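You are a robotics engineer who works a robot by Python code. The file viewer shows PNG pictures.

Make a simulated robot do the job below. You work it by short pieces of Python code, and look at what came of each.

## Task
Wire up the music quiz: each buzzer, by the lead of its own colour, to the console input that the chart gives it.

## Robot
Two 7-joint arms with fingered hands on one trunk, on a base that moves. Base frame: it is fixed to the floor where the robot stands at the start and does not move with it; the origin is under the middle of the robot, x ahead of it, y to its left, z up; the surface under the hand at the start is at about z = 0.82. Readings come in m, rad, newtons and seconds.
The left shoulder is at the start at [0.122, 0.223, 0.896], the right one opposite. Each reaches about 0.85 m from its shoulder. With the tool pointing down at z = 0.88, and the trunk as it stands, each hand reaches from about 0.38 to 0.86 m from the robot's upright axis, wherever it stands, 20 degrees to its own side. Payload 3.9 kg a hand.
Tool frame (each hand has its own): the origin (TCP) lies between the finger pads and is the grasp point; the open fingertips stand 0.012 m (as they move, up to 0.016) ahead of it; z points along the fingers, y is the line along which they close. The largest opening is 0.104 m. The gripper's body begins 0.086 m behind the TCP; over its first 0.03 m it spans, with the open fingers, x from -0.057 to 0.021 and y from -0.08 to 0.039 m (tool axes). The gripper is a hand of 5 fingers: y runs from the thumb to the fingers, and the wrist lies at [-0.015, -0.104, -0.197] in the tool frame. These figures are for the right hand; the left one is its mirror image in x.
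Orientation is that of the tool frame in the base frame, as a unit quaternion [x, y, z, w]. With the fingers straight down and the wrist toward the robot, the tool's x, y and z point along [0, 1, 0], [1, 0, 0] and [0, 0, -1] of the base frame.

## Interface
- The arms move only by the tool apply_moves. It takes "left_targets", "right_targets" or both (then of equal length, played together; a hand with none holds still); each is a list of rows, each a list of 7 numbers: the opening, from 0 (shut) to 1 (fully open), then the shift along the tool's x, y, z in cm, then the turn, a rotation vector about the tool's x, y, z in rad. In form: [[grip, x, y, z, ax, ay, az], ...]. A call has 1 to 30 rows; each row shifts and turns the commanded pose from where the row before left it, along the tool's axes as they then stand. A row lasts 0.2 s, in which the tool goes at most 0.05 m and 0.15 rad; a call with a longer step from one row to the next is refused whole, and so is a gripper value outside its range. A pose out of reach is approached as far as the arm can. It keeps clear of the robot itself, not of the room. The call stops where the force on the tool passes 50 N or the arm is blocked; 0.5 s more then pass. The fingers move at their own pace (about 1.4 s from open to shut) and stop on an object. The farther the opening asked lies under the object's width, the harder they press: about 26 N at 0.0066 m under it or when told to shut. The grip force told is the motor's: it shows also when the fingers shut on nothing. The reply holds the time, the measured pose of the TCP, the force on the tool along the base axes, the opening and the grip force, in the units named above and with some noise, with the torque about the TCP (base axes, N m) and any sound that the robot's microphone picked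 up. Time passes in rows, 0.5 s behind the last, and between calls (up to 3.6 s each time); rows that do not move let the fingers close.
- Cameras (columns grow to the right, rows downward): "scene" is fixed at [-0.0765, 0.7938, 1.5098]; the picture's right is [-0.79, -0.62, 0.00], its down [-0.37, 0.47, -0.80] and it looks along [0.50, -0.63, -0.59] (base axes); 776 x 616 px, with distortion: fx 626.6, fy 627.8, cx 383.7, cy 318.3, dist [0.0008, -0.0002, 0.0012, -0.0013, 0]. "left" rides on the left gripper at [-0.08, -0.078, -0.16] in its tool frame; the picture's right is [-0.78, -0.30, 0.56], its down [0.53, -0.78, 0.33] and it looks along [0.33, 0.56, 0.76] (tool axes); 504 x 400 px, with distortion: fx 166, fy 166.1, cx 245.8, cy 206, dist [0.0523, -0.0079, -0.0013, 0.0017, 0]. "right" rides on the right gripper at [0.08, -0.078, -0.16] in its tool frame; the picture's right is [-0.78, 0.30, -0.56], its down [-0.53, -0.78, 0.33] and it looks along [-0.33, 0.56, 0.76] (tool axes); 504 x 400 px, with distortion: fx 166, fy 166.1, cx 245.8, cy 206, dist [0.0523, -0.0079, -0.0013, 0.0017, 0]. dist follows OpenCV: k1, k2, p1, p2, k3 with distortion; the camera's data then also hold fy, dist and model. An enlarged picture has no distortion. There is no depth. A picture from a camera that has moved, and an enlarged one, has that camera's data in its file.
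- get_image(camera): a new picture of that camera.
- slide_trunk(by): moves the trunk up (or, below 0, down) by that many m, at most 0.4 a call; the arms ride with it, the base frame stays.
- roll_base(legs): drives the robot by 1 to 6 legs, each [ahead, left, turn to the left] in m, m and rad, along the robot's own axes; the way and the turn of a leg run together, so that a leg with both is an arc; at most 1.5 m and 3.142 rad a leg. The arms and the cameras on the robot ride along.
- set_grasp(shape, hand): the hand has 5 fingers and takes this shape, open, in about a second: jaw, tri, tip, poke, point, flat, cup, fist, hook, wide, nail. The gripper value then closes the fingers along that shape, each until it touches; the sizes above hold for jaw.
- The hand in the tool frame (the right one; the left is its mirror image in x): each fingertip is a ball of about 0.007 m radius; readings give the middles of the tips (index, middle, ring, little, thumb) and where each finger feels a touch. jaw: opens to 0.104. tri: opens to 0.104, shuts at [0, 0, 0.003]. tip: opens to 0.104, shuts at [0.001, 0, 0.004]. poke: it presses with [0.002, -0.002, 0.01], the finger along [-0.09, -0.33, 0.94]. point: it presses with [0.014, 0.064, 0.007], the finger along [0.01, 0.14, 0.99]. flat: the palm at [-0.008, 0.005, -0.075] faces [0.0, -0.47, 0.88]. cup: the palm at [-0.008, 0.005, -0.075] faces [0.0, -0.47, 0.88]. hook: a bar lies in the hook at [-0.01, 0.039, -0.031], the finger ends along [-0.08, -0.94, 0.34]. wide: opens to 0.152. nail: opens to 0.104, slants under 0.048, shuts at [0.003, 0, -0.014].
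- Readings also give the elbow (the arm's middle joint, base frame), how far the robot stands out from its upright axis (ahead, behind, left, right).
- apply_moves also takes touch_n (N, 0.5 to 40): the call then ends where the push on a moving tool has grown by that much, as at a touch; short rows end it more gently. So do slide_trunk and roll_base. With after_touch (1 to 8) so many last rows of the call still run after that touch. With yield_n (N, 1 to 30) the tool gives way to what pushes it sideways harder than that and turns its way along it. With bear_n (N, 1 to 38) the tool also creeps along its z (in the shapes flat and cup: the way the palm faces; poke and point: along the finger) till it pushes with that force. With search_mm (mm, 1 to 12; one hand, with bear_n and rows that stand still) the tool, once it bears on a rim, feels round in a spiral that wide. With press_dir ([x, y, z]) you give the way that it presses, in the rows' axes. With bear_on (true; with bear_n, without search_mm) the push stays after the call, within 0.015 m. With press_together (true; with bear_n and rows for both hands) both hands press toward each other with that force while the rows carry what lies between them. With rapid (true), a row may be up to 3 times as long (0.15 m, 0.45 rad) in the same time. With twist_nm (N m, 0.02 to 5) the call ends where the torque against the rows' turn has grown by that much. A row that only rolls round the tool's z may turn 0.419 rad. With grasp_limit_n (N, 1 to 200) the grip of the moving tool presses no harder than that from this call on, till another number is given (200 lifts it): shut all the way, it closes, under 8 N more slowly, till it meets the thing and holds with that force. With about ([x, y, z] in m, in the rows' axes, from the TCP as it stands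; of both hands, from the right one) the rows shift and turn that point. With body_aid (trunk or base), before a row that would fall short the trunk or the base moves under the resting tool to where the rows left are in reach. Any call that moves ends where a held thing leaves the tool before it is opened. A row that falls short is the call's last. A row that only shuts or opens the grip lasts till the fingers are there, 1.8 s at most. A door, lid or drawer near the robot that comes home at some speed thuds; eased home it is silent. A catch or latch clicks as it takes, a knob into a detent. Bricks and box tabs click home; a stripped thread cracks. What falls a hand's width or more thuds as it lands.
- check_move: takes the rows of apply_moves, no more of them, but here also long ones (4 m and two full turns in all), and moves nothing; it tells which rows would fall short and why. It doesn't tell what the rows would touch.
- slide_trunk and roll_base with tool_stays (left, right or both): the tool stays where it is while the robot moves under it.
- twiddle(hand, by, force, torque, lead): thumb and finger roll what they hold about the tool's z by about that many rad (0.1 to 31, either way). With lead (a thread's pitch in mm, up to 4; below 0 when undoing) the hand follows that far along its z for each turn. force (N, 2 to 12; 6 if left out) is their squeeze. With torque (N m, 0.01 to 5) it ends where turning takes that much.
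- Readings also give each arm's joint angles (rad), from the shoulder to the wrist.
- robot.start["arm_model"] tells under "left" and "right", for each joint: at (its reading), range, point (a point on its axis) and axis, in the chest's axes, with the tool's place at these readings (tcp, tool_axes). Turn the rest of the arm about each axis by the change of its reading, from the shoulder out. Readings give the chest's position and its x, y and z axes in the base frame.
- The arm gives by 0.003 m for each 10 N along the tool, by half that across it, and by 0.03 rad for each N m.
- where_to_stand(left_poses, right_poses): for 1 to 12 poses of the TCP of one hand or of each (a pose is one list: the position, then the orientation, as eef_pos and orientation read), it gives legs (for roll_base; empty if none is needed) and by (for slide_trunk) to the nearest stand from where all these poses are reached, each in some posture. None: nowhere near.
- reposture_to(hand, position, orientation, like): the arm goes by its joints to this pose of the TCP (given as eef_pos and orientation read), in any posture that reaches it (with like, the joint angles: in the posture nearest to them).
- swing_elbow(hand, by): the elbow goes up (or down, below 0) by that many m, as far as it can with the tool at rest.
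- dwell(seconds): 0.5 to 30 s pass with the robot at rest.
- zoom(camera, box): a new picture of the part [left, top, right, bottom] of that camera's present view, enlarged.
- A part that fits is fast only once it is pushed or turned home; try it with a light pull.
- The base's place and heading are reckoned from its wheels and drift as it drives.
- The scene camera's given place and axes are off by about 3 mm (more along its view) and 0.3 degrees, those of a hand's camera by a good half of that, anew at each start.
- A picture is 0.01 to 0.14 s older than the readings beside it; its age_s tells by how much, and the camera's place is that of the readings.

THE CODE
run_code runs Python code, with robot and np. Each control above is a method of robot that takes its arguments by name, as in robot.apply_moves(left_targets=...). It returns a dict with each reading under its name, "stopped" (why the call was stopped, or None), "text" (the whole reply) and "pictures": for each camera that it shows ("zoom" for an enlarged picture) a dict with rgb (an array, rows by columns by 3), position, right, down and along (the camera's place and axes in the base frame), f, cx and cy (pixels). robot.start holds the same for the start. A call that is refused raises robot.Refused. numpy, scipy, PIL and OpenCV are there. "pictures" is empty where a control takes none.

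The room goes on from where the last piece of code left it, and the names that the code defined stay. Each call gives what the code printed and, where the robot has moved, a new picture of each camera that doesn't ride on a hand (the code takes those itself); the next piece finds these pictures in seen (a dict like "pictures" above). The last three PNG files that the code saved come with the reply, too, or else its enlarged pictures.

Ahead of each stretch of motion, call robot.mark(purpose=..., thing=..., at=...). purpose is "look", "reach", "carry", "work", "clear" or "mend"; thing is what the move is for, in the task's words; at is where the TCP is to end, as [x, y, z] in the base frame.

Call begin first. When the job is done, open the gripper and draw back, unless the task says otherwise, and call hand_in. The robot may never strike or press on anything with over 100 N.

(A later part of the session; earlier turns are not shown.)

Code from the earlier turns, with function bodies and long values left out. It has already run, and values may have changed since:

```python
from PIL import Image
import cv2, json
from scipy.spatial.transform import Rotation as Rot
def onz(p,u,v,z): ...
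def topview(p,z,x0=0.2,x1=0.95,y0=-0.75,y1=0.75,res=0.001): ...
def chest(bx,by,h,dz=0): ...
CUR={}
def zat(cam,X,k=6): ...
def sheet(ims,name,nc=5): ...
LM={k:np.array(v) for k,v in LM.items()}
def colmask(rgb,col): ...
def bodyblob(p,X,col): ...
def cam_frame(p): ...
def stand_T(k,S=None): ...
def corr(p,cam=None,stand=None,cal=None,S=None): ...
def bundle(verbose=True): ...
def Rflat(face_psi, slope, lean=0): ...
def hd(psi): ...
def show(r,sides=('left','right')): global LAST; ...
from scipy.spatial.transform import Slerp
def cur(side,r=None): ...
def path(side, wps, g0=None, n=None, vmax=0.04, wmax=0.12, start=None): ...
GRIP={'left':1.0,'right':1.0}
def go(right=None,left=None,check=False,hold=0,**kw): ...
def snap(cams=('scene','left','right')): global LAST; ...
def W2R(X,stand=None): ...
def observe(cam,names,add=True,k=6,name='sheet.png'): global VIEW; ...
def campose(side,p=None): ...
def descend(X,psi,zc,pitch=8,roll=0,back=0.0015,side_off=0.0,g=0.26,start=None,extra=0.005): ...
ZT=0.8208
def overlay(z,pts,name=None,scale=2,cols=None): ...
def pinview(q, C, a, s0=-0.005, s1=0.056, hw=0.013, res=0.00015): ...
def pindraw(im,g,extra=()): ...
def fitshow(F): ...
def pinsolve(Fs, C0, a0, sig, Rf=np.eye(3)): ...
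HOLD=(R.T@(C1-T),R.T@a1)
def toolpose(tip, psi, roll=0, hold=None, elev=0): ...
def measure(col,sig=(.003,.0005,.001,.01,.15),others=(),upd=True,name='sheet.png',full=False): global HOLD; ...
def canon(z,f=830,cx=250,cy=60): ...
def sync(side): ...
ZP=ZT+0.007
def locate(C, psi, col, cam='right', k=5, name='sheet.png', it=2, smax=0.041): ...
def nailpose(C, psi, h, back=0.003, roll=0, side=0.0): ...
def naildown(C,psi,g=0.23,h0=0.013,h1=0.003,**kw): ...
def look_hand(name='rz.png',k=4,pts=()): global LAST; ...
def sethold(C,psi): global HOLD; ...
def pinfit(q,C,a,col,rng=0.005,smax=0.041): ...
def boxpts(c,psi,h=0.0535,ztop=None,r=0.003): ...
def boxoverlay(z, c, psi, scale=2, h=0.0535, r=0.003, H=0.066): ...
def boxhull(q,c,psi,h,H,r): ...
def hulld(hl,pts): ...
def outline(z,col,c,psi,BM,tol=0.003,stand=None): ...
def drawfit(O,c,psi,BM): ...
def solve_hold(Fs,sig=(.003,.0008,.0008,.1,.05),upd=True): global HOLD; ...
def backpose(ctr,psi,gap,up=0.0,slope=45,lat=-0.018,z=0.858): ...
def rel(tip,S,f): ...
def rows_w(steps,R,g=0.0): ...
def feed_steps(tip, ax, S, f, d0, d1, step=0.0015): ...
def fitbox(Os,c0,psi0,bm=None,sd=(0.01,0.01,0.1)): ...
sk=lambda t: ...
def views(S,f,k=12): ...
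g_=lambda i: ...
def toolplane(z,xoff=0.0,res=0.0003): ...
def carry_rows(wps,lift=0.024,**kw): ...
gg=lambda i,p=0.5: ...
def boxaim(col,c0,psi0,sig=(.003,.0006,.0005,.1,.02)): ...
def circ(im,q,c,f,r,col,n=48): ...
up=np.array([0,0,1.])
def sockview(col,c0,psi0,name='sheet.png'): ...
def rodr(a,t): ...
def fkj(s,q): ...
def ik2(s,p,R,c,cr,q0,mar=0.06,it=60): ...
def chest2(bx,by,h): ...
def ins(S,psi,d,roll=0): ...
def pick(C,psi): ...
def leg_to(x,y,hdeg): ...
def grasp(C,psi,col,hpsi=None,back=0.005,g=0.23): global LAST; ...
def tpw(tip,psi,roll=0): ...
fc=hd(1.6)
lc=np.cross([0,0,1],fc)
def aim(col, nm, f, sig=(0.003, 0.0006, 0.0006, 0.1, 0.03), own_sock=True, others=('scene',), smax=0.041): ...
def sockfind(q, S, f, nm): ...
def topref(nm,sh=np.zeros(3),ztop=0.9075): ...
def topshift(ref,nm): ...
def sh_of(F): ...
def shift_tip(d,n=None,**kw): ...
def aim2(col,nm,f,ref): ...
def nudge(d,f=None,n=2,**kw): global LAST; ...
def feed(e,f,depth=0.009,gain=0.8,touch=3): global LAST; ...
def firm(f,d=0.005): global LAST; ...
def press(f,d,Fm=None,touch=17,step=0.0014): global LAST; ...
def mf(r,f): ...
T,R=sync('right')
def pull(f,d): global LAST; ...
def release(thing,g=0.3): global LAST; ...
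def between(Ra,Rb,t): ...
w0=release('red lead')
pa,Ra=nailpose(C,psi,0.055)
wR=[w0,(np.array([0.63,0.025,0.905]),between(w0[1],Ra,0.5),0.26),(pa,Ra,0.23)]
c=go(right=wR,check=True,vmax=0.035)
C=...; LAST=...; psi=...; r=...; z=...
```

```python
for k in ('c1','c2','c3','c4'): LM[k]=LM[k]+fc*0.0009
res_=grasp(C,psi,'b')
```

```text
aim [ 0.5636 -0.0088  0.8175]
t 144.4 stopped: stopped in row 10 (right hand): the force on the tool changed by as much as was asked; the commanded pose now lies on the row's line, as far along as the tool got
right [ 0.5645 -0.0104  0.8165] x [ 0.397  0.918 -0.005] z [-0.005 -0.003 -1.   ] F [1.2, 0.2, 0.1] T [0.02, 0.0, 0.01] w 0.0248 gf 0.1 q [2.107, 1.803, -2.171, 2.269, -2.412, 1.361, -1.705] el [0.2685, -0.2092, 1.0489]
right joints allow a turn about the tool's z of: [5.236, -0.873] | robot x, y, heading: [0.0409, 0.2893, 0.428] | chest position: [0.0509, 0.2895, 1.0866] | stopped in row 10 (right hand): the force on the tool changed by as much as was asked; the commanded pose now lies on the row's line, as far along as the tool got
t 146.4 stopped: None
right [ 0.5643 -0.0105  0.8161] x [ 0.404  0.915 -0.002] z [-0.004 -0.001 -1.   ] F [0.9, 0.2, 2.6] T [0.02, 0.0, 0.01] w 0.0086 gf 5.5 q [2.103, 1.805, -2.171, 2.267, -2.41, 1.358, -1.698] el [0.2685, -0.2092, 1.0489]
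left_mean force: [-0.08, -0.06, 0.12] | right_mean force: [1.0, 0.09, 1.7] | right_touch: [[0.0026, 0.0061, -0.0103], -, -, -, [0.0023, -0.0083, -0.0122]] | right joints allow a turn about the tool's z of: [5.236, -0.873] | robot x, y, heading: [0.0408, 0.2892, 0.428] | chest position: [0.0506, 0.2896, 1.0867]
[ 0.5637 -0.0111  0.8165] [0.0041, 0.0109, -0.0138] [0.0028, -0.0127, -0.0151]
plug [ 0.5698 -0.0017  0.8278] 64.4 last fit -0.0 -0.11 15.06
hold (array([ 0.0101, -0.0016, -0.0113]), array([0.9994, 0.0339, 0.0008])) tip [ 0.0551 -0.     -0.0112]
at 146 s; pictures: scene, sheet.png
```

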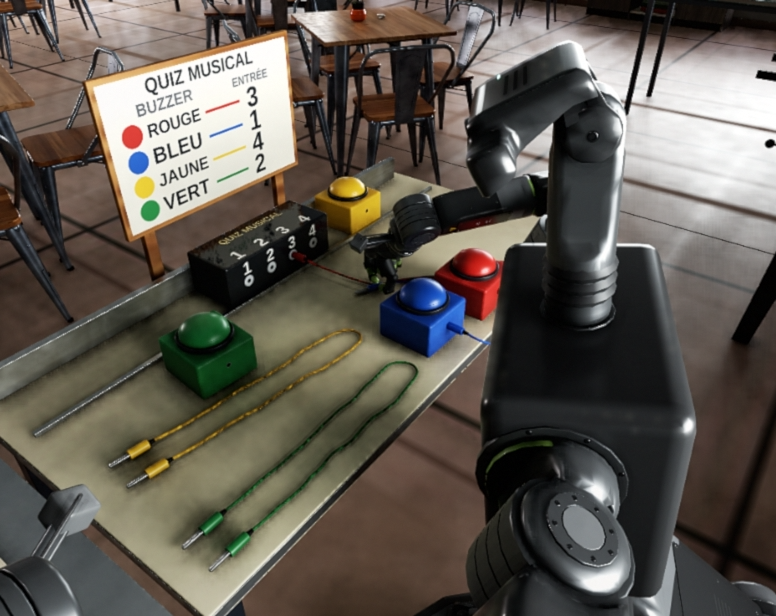

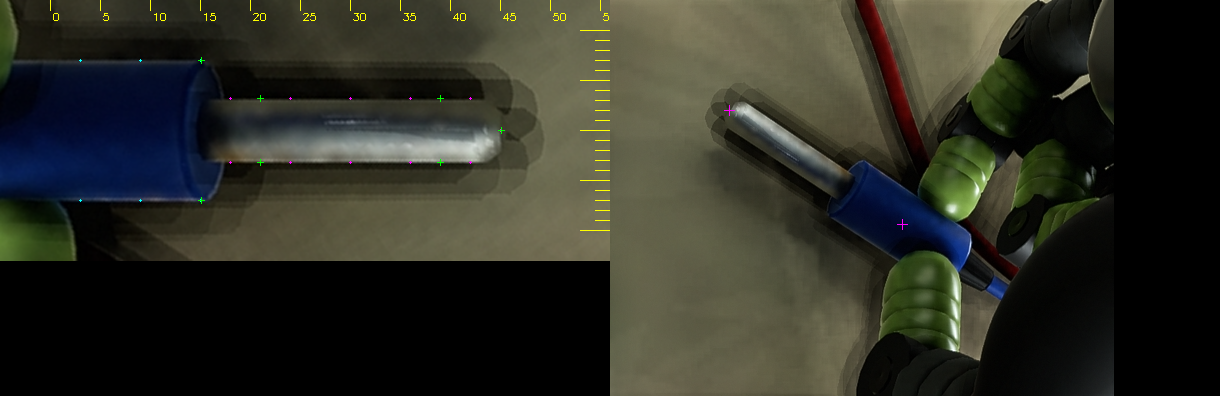

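```python
T,R=sync('right')
robot.mark(purpose='mend',thing='blue lead',at=[float(x) for x in T+[0,0.03,-0.003]])
st=[up*0.0018]+[np.array([0.0,0.006,0])]*5+[-up*0.0012]
r=show(robot.apply_moves(right_targets=rows_w(st,R)+[[0.23,0,0,0,0,0,0]]),('right',));GRIP['right']=0.23;LAST=dict(LAST);print(sync('right')[0]-T)
C,psi=locate(res_[0]+[0,0.03,0],res_[1],'b',it=3,k=4)
```

```text
t 149.0 stopped: None
right [0.5642 0.0193 0.8159] x [ 0.401  0.916 -0.002] z [-0.008  0.002 -1.   ] F [-0.6, 1.2, 0.1] T [0.01, -0.01, 0.0] w 0.0243 gf 0.1 q [2.07, 1.691, -2.189, 2.286, -2.416, 1.386, -1.562] el [0.298, -0.1991, 1.0669]
right joints allow a turn about the tool's z of: [5.061, -0.873] | robot x, y, heading: [0.0409, 0.2893, 0.428] | chest position: [0.0498, 0.2891, 1.0881]
[-0.0002  0.0311 -0.001 ]
plug [0.5697 0.0289 0.8278] 61.9 last fit -0.0 -0.11 15.05
at 149 s; pictures: scene, sheet.png
```

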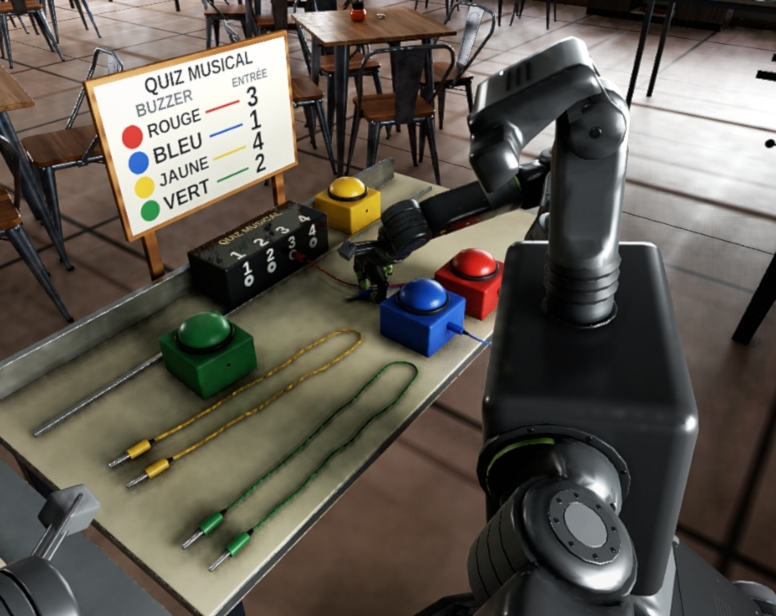

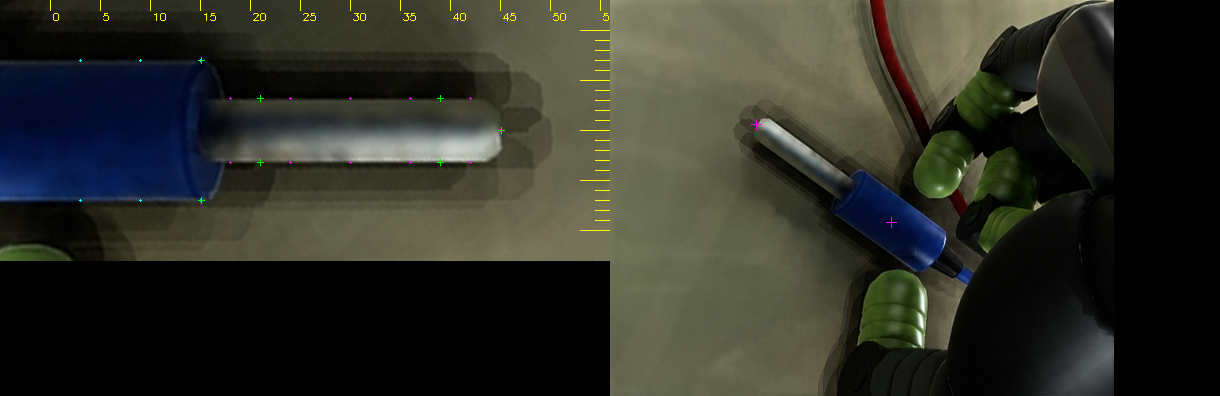

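```python
z=zat('right',W2R(C+[0.015,-0.005,0]),4);q=corr(z);T,R=campose('right');Rw,tw=stand_T(1);T=Rw@T+tw
m=colmask(z['rgb'],'r');m=cv2.morphologyEx(m.astype(np.uint8),cv2.MORPH_OPEN,np.ones((3,3),np.uint8))
for v in range(20,300,20):
    us=np.nonzero(m[v])[0]
    if len(us)>3 and np.ptp(us)<40: X=onz(q,us.mean(),v,ZT+0.002);print(v,X,'tool',(R.T@(X-T)*1e3).round(1))
print(LAST['right_fingertips'][0],'plug tool',(R.T@(C-T)*1e3).round(1))
```

```text
20 [0.6455 0.0297 0.8228] tool [40.7 67.9 -7.6]
40 [0.6385 0.0286 0.8228] tool [36.8 61.9 -7.6]
60 [0.6316 0.0274 0.8228] tool [33.  56.1 -7.6]
80 [0.625  0.0254 0.8228] tool [28.5 50.9 -7.6]
100 [0.6188 0.0224 0.8228] tool [23.3 46.4 -7.5]
120 [0.6128 0.0184 0.8228] tool [17.3 42.5 -7.5]
140 [0.6068 0.0149 0.8228] tool [11.6 38.4 -7.5]
220 [0.5828 0.0015 0.8228] tool [-10.2  21.7  -7.4]
[0.0026, 0.0186, -0.014] plug tool [  9.7  -1.2 -12.3]
at 149 s; pictures: 580_zoom.png
```

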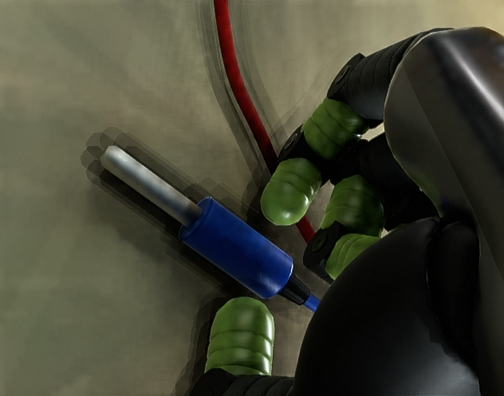

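```python
def grasp(C,psi,col,hpsi=None,back=0.005,g=0.23,h0=0.011):
    r=naildown(C,psi if hpsi is None else hpsi,g=g,back=back,h0=h0,h1=0.002)
    global LAST;LAST=dict(LAST);zc=(r['right_eef_pos'][2]+sync('right')[0][2])/2
    if not(r['stopped'] and abs(zc-0.8133)<0.0019): print('unexpected stop',zc);look_hand(pts=[]);return None
    r=show(robot.apply_moves(right_targets=[[0.0,0,0,0,0,0,0]]*3,grasp_limit_n=5,bear_n=3),('right',));GRIP['right']=0.0
    LAST=dict(LAST);print(sync('right')[0],r['right_fingertips'][0],r['right_fingertips'][4])
    C,psi=locate(C,psi,col);sethold(C,psi);return C,psi
res_=grasp(C,psi,'b',hpsi=63,g=0.23,h0=0.009)
```

```text
aim [0.5634 0.0224 0.8155]
t 151.4 stopped: stopped in row 10 (right hand): the force on the tool changed by as much as was asked; the commanded pose now lies on the row's line, as far along as the tool got
right [0.564  0.0222 0.8147] x [ 0.455  0.89  -0.003] z [-0.003 -0.002 -1.   ] F [0.3, -0.6, 2.1] T [-0.02, -0.04, -0.01] w 0.0231 gf 0.0 q [2.054, 1.651, -2.194, 2.286, -2.421, 1.422, -1.47] el [0.3069, -0.197, 1.0687]
right_touch: [[0.006, 0.0153, -0.0062], -, -, -, -] | right joints allow a turn about the tool's z of: [5.061, -1.047] | robot x, y, heading: [0.0409, 0.2892, 0.428] | chest position: [0.0498, 0.2891, 1.0881] | stopped in row 10 (right hand): the force on the tool changed by as much as was asked; the commanded pose now lies on the row's line, as far along as the tool got
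t 153.2 stopped: None
right [0.564  0.0218 0.8148] x [ 0.455  0.89  -0.002] z [-0.002 -0.001 -1.   ] F [1.8, -0.1, 3.5] T [0.0, -0.03, 0.01] w 0.0076 gf 4.8 q [2.054, 1.653, -2.192, 2.286, -2.421, 1.421, -1.473] el [0.3069, -0.197, 1.0687]
left_mean force: [-0.05, -0.29, -0.1] | right_mean force: [1.69, 0.03, 2.65] | right_touch: [[0.0042, 0.0049, -0.0135], -, -, -, [0.0031, -0.0079, -0.0147]] | right joints allow a turn about the tool's z of: [5.061, -1.047] | robot x, y, heading: [0.0409, 0.2893, 0.428] | chest position: [0.0498, 0.2893, 1.0881]
[0.5648 0.0228 0.8141] [0.0037, 0.0101, -0.0139] [0.0033, -0.0136, -0.0152]
plug [0.5692 0.0293 0.8278] 64.5 last fit -0.0 -0.11 14.92
hold (array([ 0.0066, -0.0022, -0.0137]), array([ 0.9997, -0.0241,  0.0005])) tip [ 0.0515 -0.0033 -0.0136]
at 153 s; pictures: scene, sheet.png
```

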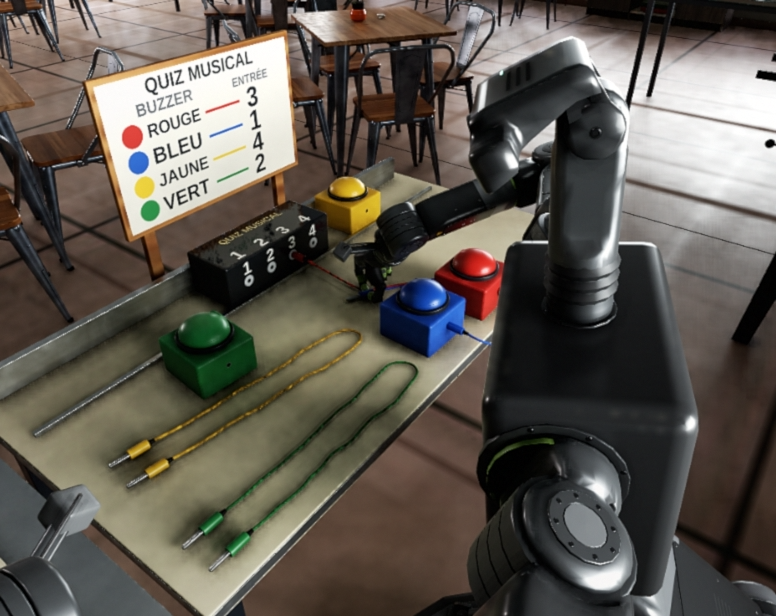

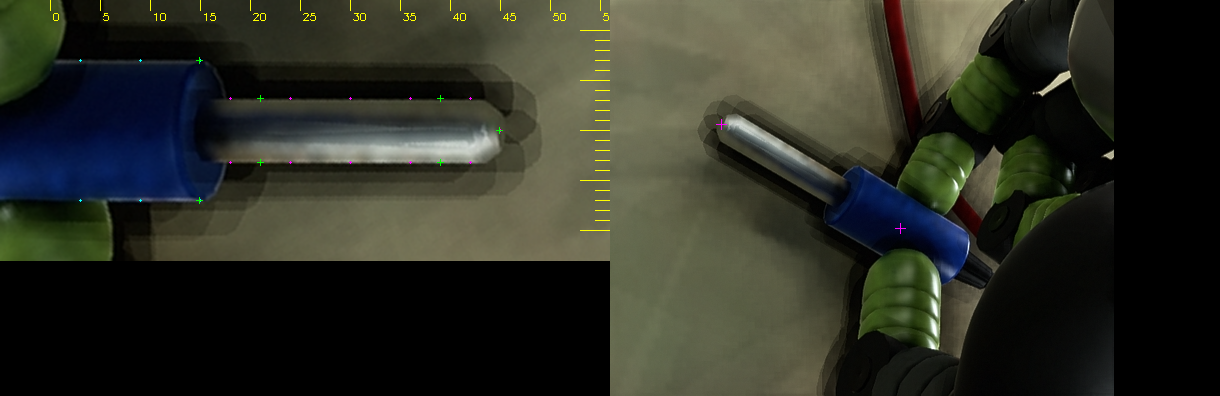

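```python
HOLD=(np.array([0.0068,-0.0026,-0.0148]),HOLD[1])
T,R=sync('right');Tp,Rp=tpw(LM['c1']-fc*0.05,1.6,28)
wR=[(T+[0,0,0.02],R,0),(T+[0.005,0.05,0.055],between(R,Rp,0.15),0),(np.array([0.60,0.17,0.875]),between(R,Rp,0.6),0),(Tp+[-0.008,0.035,0.012],between(R,Rp,0.88),0),(Tp,Rp,0)]
c=go(right=wR,check=True,vmax=0.02,wmax=0.09)
if c['text'].startswith('every'):
    robot.mark(purpose='carry',thing='blue lead',at=[float(x) for x in tpw(LM['c1'],1.6,28)[0]])
    r=go(right=wR,vmax=0.02,wmax=0.09,grasp_limit_n=6.5,hold=2);LAST=dict(LAST);print(r['right_fingertips'][0],r['right_fingertips'][4],sync('right')[0]-Tp)
    Fs=aim('b','c1',fc)
    Image.fromarray(gg(cv2.resize(CUR['right']['rgb'],None,fx=1.5,fy=1.5,interpolation=cv2.INTER_CUBIC),0.8)).save('right.png')
```

```text
20 rows: every row is in reach
right fingertips at the last pose, as now bent (base frame): [[0.637, 0.16, 0.852], [0.625, 0.152, 0.896], [0.609, 0.152, 0.903], [0.598, 0.149, 0.909], [0.636, 0.18, 0.865]]
t 157.7 stopped: None
right [0.6328 0.1759 0.8456] x [ 1.     0.007 -0.013] z [-0.015  0.466 -0.885] F [0.6, 0.7, -0.1] T [0.03, 0.01, 0.0] w 0.0068 gf 6.4 q [1.885, 1.059, -1.871, 1.698, -1.564, 1.569, -0.524] el [0.4558, -0.0773, 1.1131]
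left_mean force: [-0.33, 0.57, 0.27] | right_mean force: [-0.17, 0.17, -0.06] | right_touch: [[0.0037, 0.0062, -0.0132], -, -, -, [0.003, -0.0088, -0.0124]] | right joints allow a turn about the tool's z of: [3.84, -1.92] | robot x, y, heading: [0.0409, 0.2893, 0.428] | chest position: [0.0501, 0.2909, 1.0894]
[0.0037, 0.0101, -0.0139] [0.0033, -0.0136, -0.0152] [ 0.0003  0.0003 -0.0003]
right socket shift mm [-2.   1.2 -0.2]
right t0 -2.3 k -0.46 sb 13.87 n [-0.   -1.   -0.01]
scene socket shift mm [-0.1  0.1 -0.1]
scene t0 -2.15 k 7.28 sb nan n [-0.   -0.71  0.7 ]
at 158 s; pictures: scene, sheet.png, right.png
```

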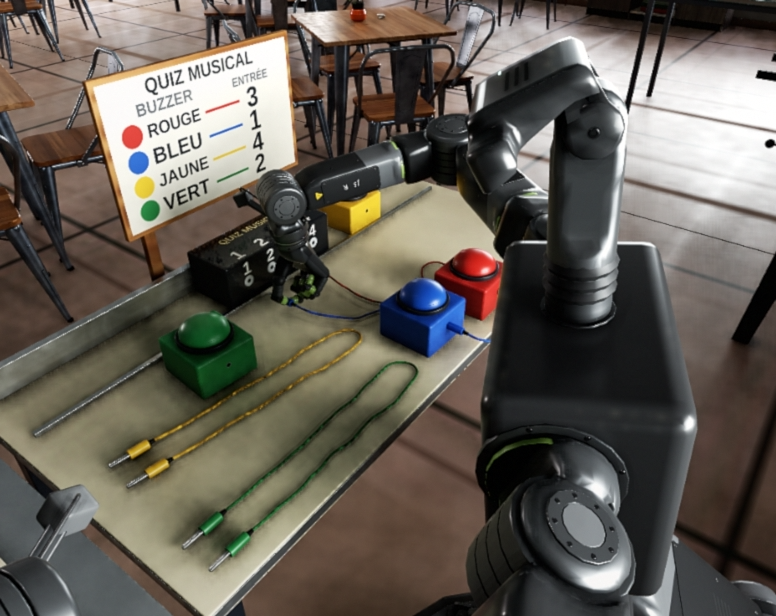

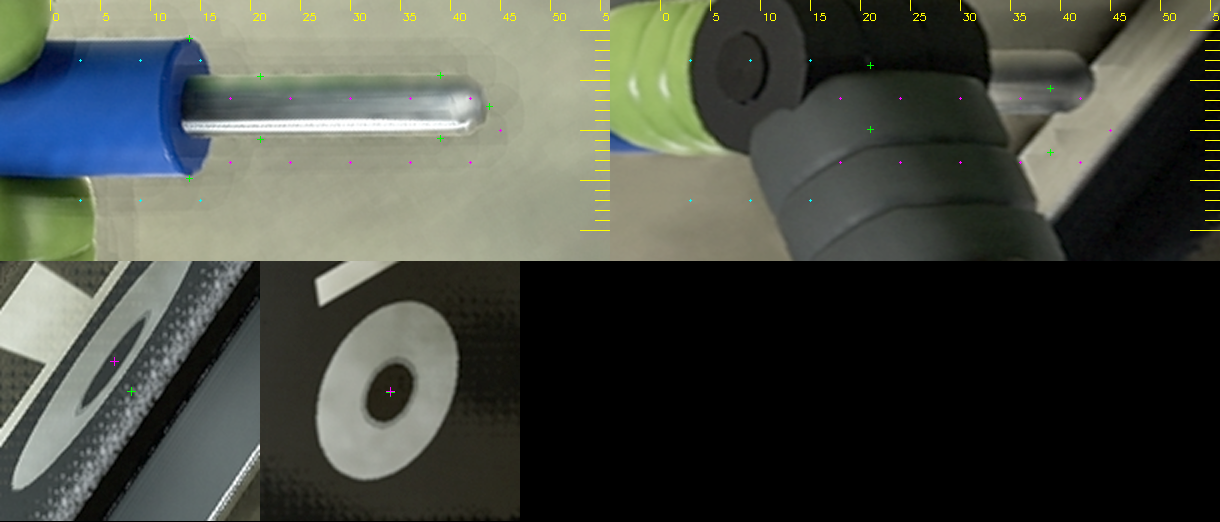

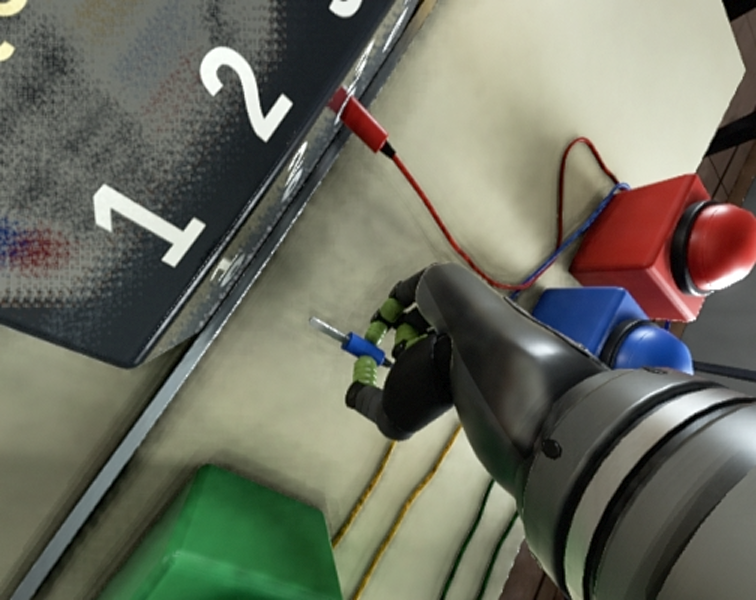

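```python
Fs[1].update(t0=-0.00485,k=0.0)
REF=topref('c1',sh_of(Fs[0]))
tip,ax=solve_hold(Fs,sig=(.003,.003,.003,.05,.03));print('tip rel',(rel(tip,LM['c1'],fc)*1e3).round(1))
r=shift_tip(LM['c1']-fc*0.0045-tip);LAST=dict(LAST);sync('right');print(r['right_fingertips'][0],r['right_fingertips'][4])
Fs=aim2('b','c1',fc,REF)
```

```text
hold [ 0.0041 -0.0025 -0.0099] [ 0.9995 -0.0319  0.0003] tip(tool) [ 0.0491 -0.0039 -0.0099] tip(world) [0.6858 0.1735 0.8568] yaw,elev [1.9 0.2]
tip rel [-52.4   2.7  -4.5]
t 159.5 stopped: None
right [0.6811 0.1738 0.8491] x [ 1.     0.01  -0.014] z [-0.017  0.466 -0.885] F [-0.6, 0.0, -0.7] T [0.01, -0.01, -0.01] w 0.0068 gf 6.5 q [1.861, 0.974, -1.854, 1.468, -1.552, 1.569, -0.668] el [0.4669, -0.0521, 1.1135]
right_touch: [[0.0035, 0.0047, -0.0124], -, -, -, [0.0028, -0.0082, -0.0127]] | right joints allow a turn about the tool's z of: [4.014, -1.745] | robot x, y, heading: [0.0409, 0.2892, 0.428] | chest position: [0.0503, 0.2909, 1.0894]
[0.0037, 0.0101, -0.0139] [0.0033, -0.0136, -0.0152]
right t0 -0.0 k -2.18 sb 16.94 n [ 0.01 -1.   -0.04]
scene socket not found
scene t0 2.0 k 4.7 sb nan n [ 0.   -0.71  0.71]
top shift mm [-0.2  1.8 -0. ] score 0.0
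at 160 s; pictures: scene, sheet.png
```

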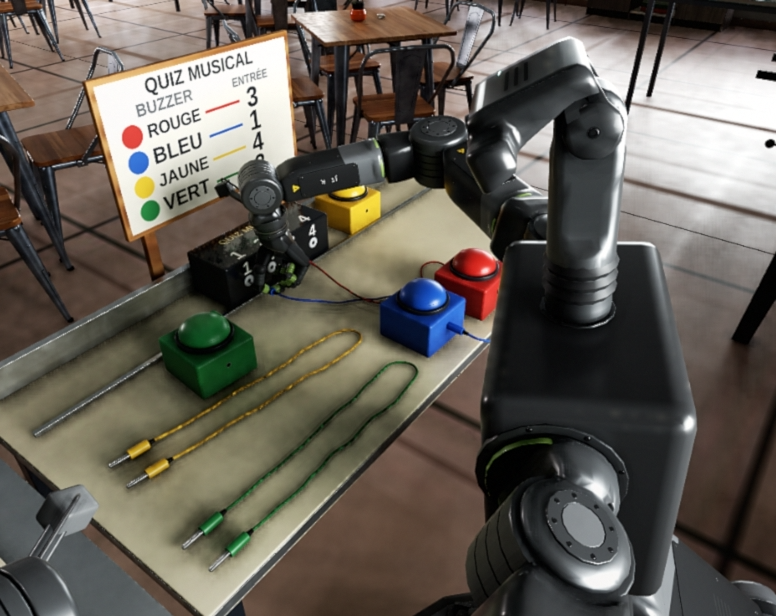

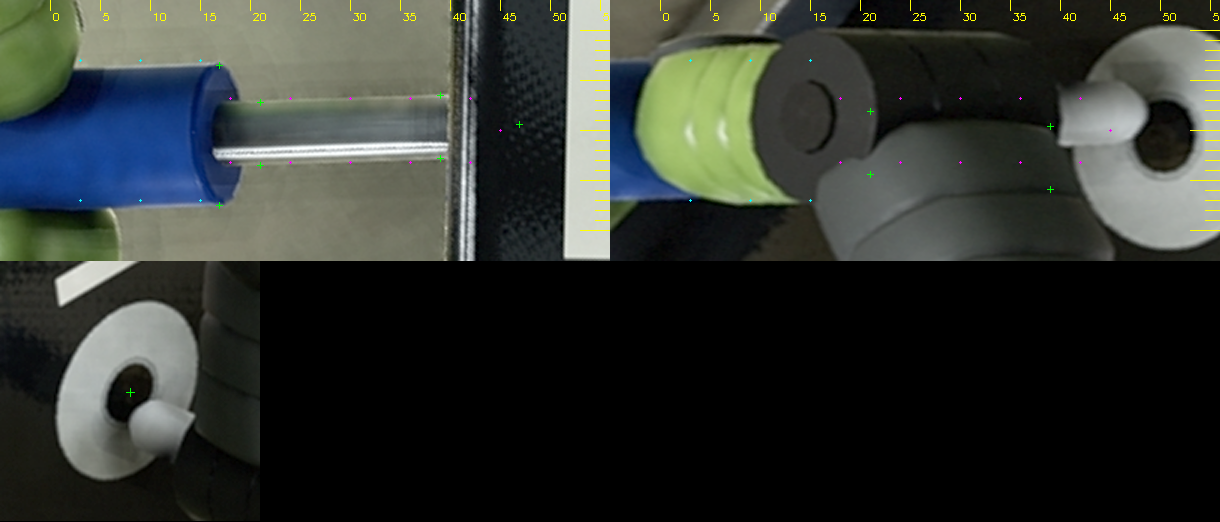

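```python
Fs[1].update(t0=-0.0013,k=-0.03)
tip,ax=solve_hold(Fs,sig=(.003,.003,.003,.05,.03),upd=False);e=rel(tip,LM['c1'],fc)*1e3;print('tip rel',e.round(1))
T,R=sync('right');robot.mark(purpose='work',thing='blue lead',at=[float(x) for x in T+fc*0.034])
r=feed(e,fc,gain=1.0)
zs,zr=views(LM['c1'],fc)
```

```text
hold [ 0.0055 -0.0009 -0.009 ] [ 0.9978 -0.0625  0.0214] tip(tool) [ 0.0504 -0.0037 -0.008 ] tip(world) [0.7362 0.1716 0.8576] yaw,elev [ 4.  -0.1]
tip rel [-2.  -0.5 -3.7]
t 162.5 stopped: None
right [0.6924 0.1736 0.853 ] x [ 1.     0.007 -0.013] z [-0.015  0.466 -0.885] F [-0.2, -1.2, 0.4] T [0.0, -0.02, -0.03] w 0.0068 gf 6.6 q [1.869, 0.948, -1.871, 1.41, -1.538, 1.562, -0.703] el [0.4701, -0.0451, 1.115]
right_touch: [[0.0036, 0.0054, -0.0122], -, -, -, [0.0026, -0.0078, -0.0135]] | right joints allow a turn about the tool's z of: [4.014, -1.745] | robot x, y, heading: [0.0409, 0.2892, 0.428] | chest position: [0.0501, 0.2911, 1.0898]
moved [9.5 0.3 4. ]
at 163 s; pictures: scene, views.png
```

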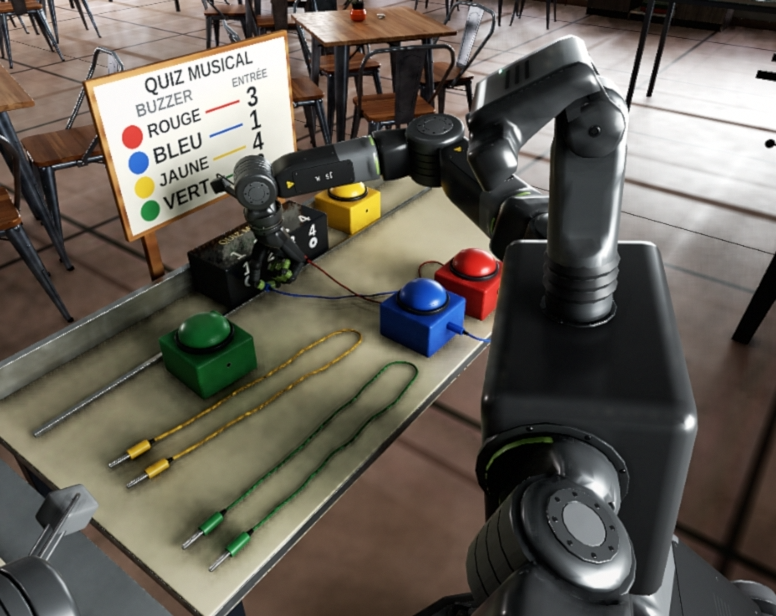

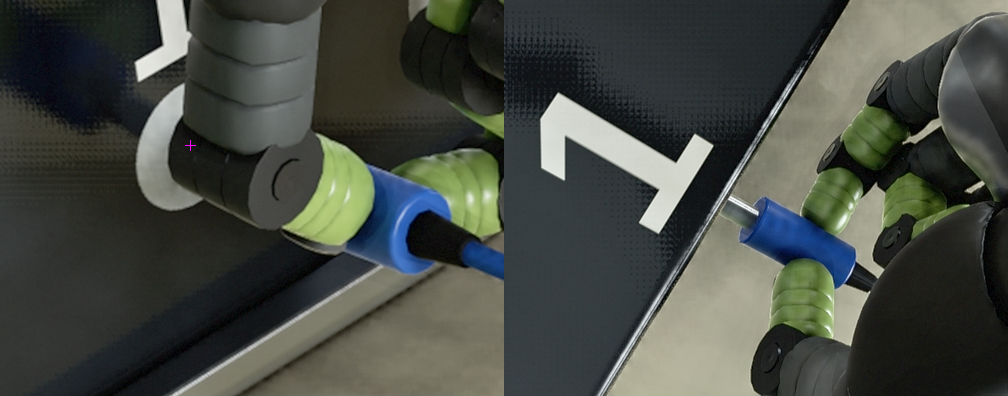

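```python
T,R=sync('right')
r=show(robot.apply_moves(right_targets=rows_w([fc*0.0012+np.array([0,0,-0.00008])]*8+[fc*0]*2,R),touch_n=6.5,grasp_limit_n=9),('right',));LAST=dict(LAST)
print(r['right_fingertips'][0],r['right_fingertips'][4],rel(sync('right')[0],T,fc)*1e3,mf(r,fc))
def plugview(nm,f,col):
    snap();S=LM[nm];ims=[]
    for cam in ('right','scene'):
        z=zat(cam,S-f*0.025 if cam=='scene' else W2R(S-f*0.025),5 if cam=='right' else 8);im,n,g=pinview(corr(z),S-f*0.045,f);ims.append(pindraw(gg(im,0.7),g))
    sheet(ims,'sheet.png',2)
plugview('c1',fc,'b')
```

```text
t 164.7 stopped: None
right [0.7016 0.1743 0.8525] x [ 1.     0.007 -0.013] z [-0.015  0.466 -0.885] F [-4.1, -1.3, -0.5] T [0.03, -0.02, -0.07] w 0.0061 gf 8.9 q [1.861, 0.925, -1.868, 1.361, -1.536, 1.56, -0.728] el [0.4739, -0.0371, 1.1153]
left_mean force: [-0.25, -0.26, 0.04] | right_mean force: [-3.77, -1.39, -0.81] | right_touch: [[0.0027, 0.0057, -0.0119], -, -, -, [0.0022, -0.0078, -0.0138]] | right joints allow a turn about the tool's z of: [1.396, -1.745] | robot x, y, heading: [0.0409, 0.2892, 0.428] | chest position: [0.0497, 0.2911, 1.0897]
[0.0032, 0.0101, -0.0131] [0.0024, -0.0133, -0.0148] [ 9.8882  1.9116 -2.1118] [-3.8073 -1.2842 -0.81  ]
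at 165 s; pictures: scene, sheet.png
```

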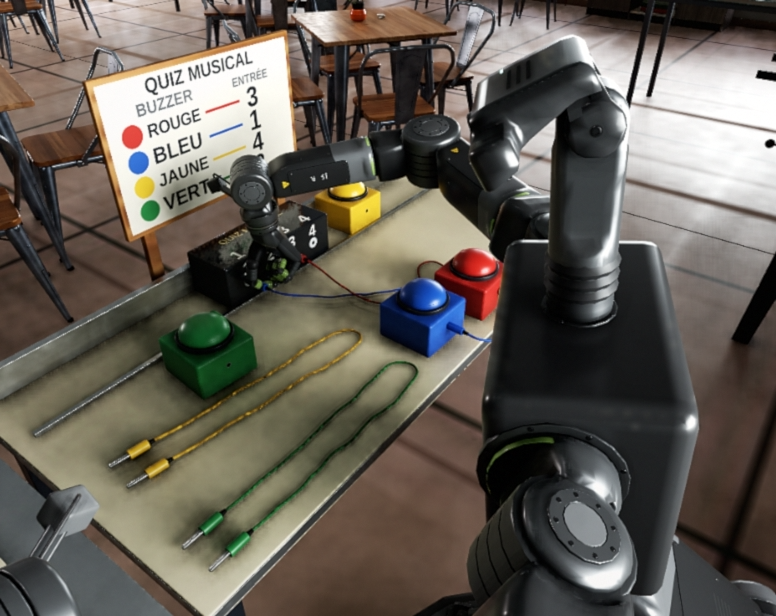

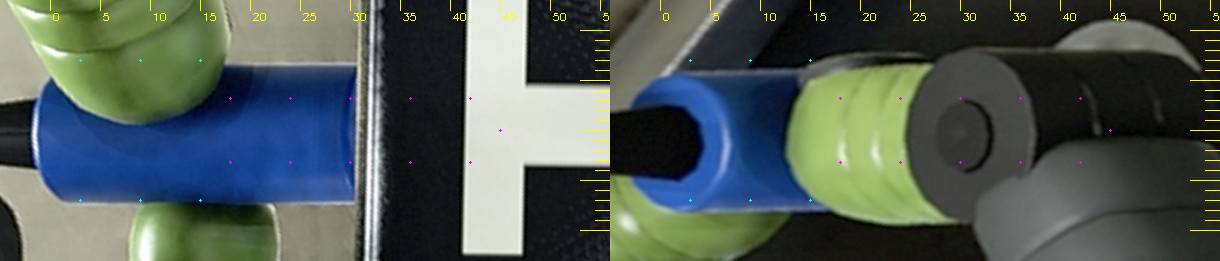

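```python
T,R=sync('right')
robot.mark(purpose='mend',thing='blue lead',at=[float(x) for x in T+R[:,2]*0.0025-fc*0.003])
rr=rows_w([-fc*0.002],R)+[[0.19,0,0,0,0,0,0]]+rows_w([R[:,2]*0.0025-fc*0.002-lc*0.0004,fc*0],R,0.19)+rows_w([fc*0]*3,R,0.0)
r=show(robot.apply_moves(right_targets=rr,grasp_limit_n=24),('right',));LAST=dict(LAST)
print(r['right_fingertips'][0],r['right_fingertips'][4],rel(sync('right')[0],T,fc)*1e3,mf(r,fc))
plugview('c1',fc,'b')
```

```text
t 168.2 stopped: None
right [0.6986 0.1755 0.8493] x [ 1.     0.007 -0.013] z [-0.015  0.466 -0.885] F [0.2, 0.1, 0.1] T [-0.01, -0.01, 0.04] w 0.0072 gf 23.7 q [1.857, 0.93, -1.868, 1.377, -1.539, 1.557, -0.717] el [0.4723, -0.0402, 1.1166]
left_mean force: [-0.07, -0.14, 0.17] | right_mean force: [-0.34, -0.07, 0.21] | right_touch: [[0.0031, 0.0067, -0.0134], -, -, -, [0.0032, -0.0076, -0.0149]] | right joints allow a turn about the tool's z of: [1.571, -1.745] | robot x, y, heading: [0.0409, 0.2893, 0.428] | chest position: [0.0503, 0.2914, 1.0897]
[0.0042, 0.0098, -0.0143] [0.0024, -0.0122, -0.0154] [-3.073   0.0179 -1.8234] [-0.3418 -0.0605  0.21  ]
at 168 s; pictures: scene, sheet.png
```

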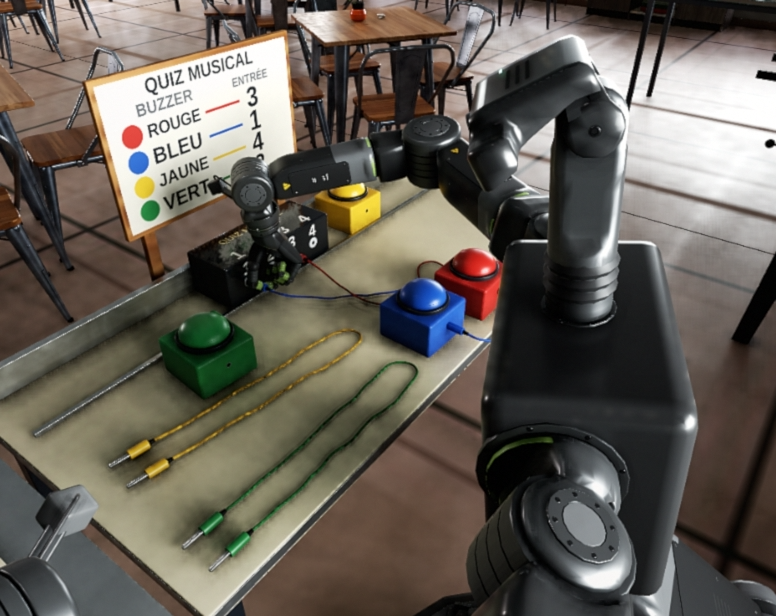

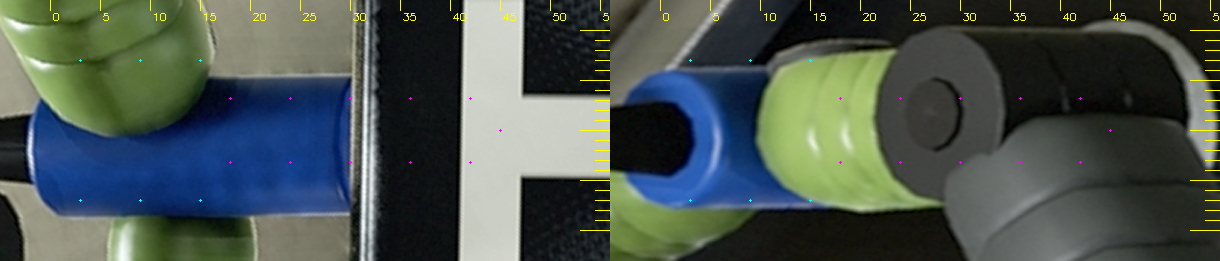

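```python
import inspect
T,R=sync('right');print(T)
robot.mark(purpose='work',thing='blue lead',at=[float(x) for x in T+fc*0.014])
r=press(fc,0.023,None,touch=19)
print(r['text'])
```

```text
[0.6985 0.1749 0.8494]
t 172.1 stopped: None
right [0.7159 0.1749 0.8505] x [ 1.     0.006 -0.015] z [-0.016  0.464 -0.886] F [-16.8, 0.6, 0.1] T [0.02, -0.15, -0.16] w 0.0067 gf 24.3 q [1.838, 0.88, -1.859, 1.262, -1.531, 1.557, -0.78] el [0.4806, -0.0235, 1.1103]
left_mean force: [-0.02, -0.06, -0.22] | right_mean force: [-16.54, -0.31, 0.49] | right_touch: [[0.003, 0.0057, -0.0129], -, -, -, [0.0017, -0.0079, -0.0152]] | right joints allow a turn about the tool's z of: [1.047, -1.745] | robot x, y, heading: [0.0407, 0.2892, 0.428] | chest position: [0.0478, 0.2905, 1.0914] | heard: snap
moved [16.8 -0.7  0.1]
time: 172.1
left_eef_pos: [0.2554, 0.8426, 1.0028]
left_orientation: [0.482, 0.876, -0.011, -0.007]
left_wrist_force: [0.2, 0.7, 0.1]
left_mean force: [-0.02, -0.06, -0.22]
left_ft_torque: [0.04, 0.02, -0.02]
left_gripper_width: 0.0001
left_grasp_force: 0.1
left_shape: flat
left_fingertips: [[-0.0116, 0.0958, -0.0238], [0.0106, 0.1068, -0.0192], [0.0312, 0.0977, -0.0245], [0.0551, 0.0749, -0.0362], [-0.0414, 0.057, -0.0471]]
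left_joint angles: [2.035, 1.541, -1.515, 2.063, 1.391, -1.426, 0.651]
left_elbow: [-0.1183, 0.8214, 1.0987]
right_eef_pos: [0.7159, 0.1749, 0.8505]
right_orientation: [0.971, 0.001, -0.008, -0.239]
right_wrist_force: [-16.8, 0.6, 0.1]
right_mean force: [-16.54, -0.31, 0.49]
right_ft_torque: [0.02, -0.15, -0.16]
right_gripper_width: 0.0067
right_grasp_force: 24.3
right_shape: nail
right_fingertips: [[0.0029, 0.0099, -0.0134], [-0.0088, -0.0029, -0.0581], [-0.0254, -0.004, -0.065], [-0.037, -0.0056, -0.0703], [0.0004, -0.012, -0.016]]
right_touch: [[0.003, 0.0057, -0.0129], -, -, -, [0.0017, -0.0079, -0.0152]]
right_joint angles: [1.838, 0.88, -1.859, 1.262, -1.531, 1.557, -0.78]
right_elbow: [0.4806, -0.0235, 1.1103]
right joints allow a turn about the tool's z of: [1.047, -1.745]
trunk travel left (down, up): [-0.205, 0.186]
robot x, y, heading: [0.0407, 0.2892, 0.428]
stands out: [0.604, 0.414, 0.617, 0.532]
chest position: [0.0478, 0.2905, 1.0914]
chest axes: [[0.9029, 0.4123, -0.1212], [-0.4156, 0.9096, -0.0015], [0.1096, 0.0517, 0.9926]]
heard: snap
at 172 s; pictures: scene
```

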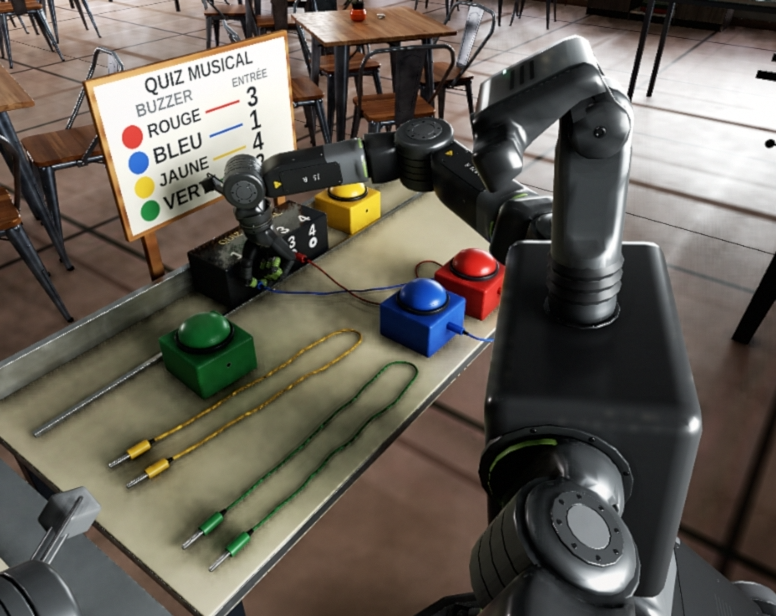

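```python
T,R=sync('right')
robot.mark(purpose='work',thing='blue lead',at=[float(x) for x in T-fc*0.004])
r=pull(fc,0.0103)
plugview('c1',fc,'b')
```

```text
t 173.5 stopped: None
right [0.7127 0.1758 0.8499] x [ 1.     0.007 -0.011] z [-0.013  0.466 -0.885] F [2.0, 1.0, 0.1] T [0.0, -0.01, 0.05] w 0.0068 gf 24.3 q [1.843, 0.899, -1.857, 1.304, -1.538, 1.557, -0.761] el [0.4771, -0.0273, 1.1125]
left_mean force: [0.02, 0.16, -0.05] | right_mean force: [1.07, 0.06, 0.08] | right_touch: [[0.0034, 0.006, -0.0125], -, -, -, [0.0043, -0.0078, -0.0146]] | right joints allow a turn about the tool's z of: [1.222, -1.745] | robot x, y, heading: [0.0411, 0.2892, 0.428] | chest position: [0.0509, 0.2907, 1.09]
moved [-3.3  0.6  0.1] force [1.1 0.  0.1]
at 174 s; pictures: scene, sheet.png
```

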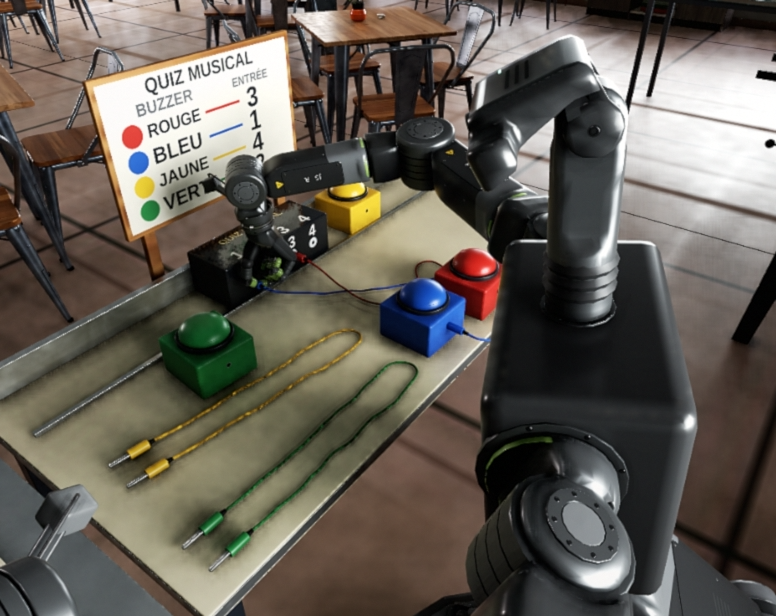

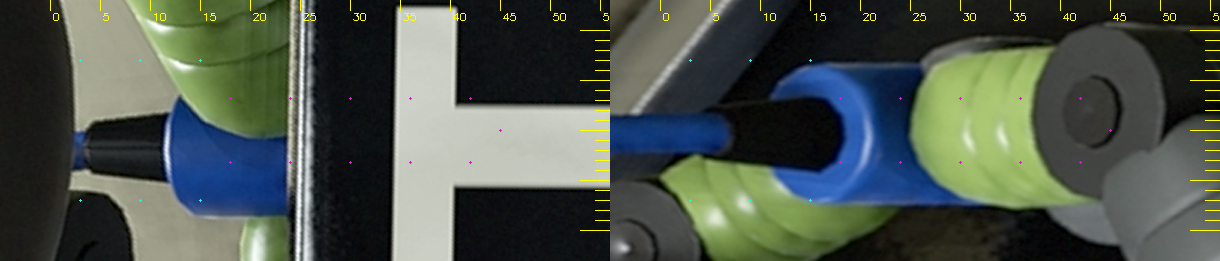

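```python
r=pull(fc,0.002)
```

```text
t 174.4 stopped: None
right [0.7102 0.1757 0.8512] x [ 1.     0.007 -0.011] z [-0.013  0.468 -0.884] F [3.5, 1.4, 0.7] T [0.0, -0.01, 0.07] w 0.0068 gf 23.9 q [1.847, 0.906, -1.857, 1.316, -1.539, 1.557, -0.754] el [0.4774, -0.0341, 1.1113]
left_mean force: [0.37, 0.5, -0.07] | right_mean force: [3.16, 0.75, 0.2] | right_touch: [[0.0036, 0.0046, -0.013], -, -, -, [0.0041, -0.0084, -0.0143]] | right joints allow a turn about the tool's z of: [1.222, -1.745] | robot x, y, heading: [0.0408, 0.2893, 0.428] | chest position: [0.051, 0.2908, 1.09]
moved [-2.8 -0.6  0.3] force [3.2 0.7 0.2]
at 174 s; pictures: scene
```

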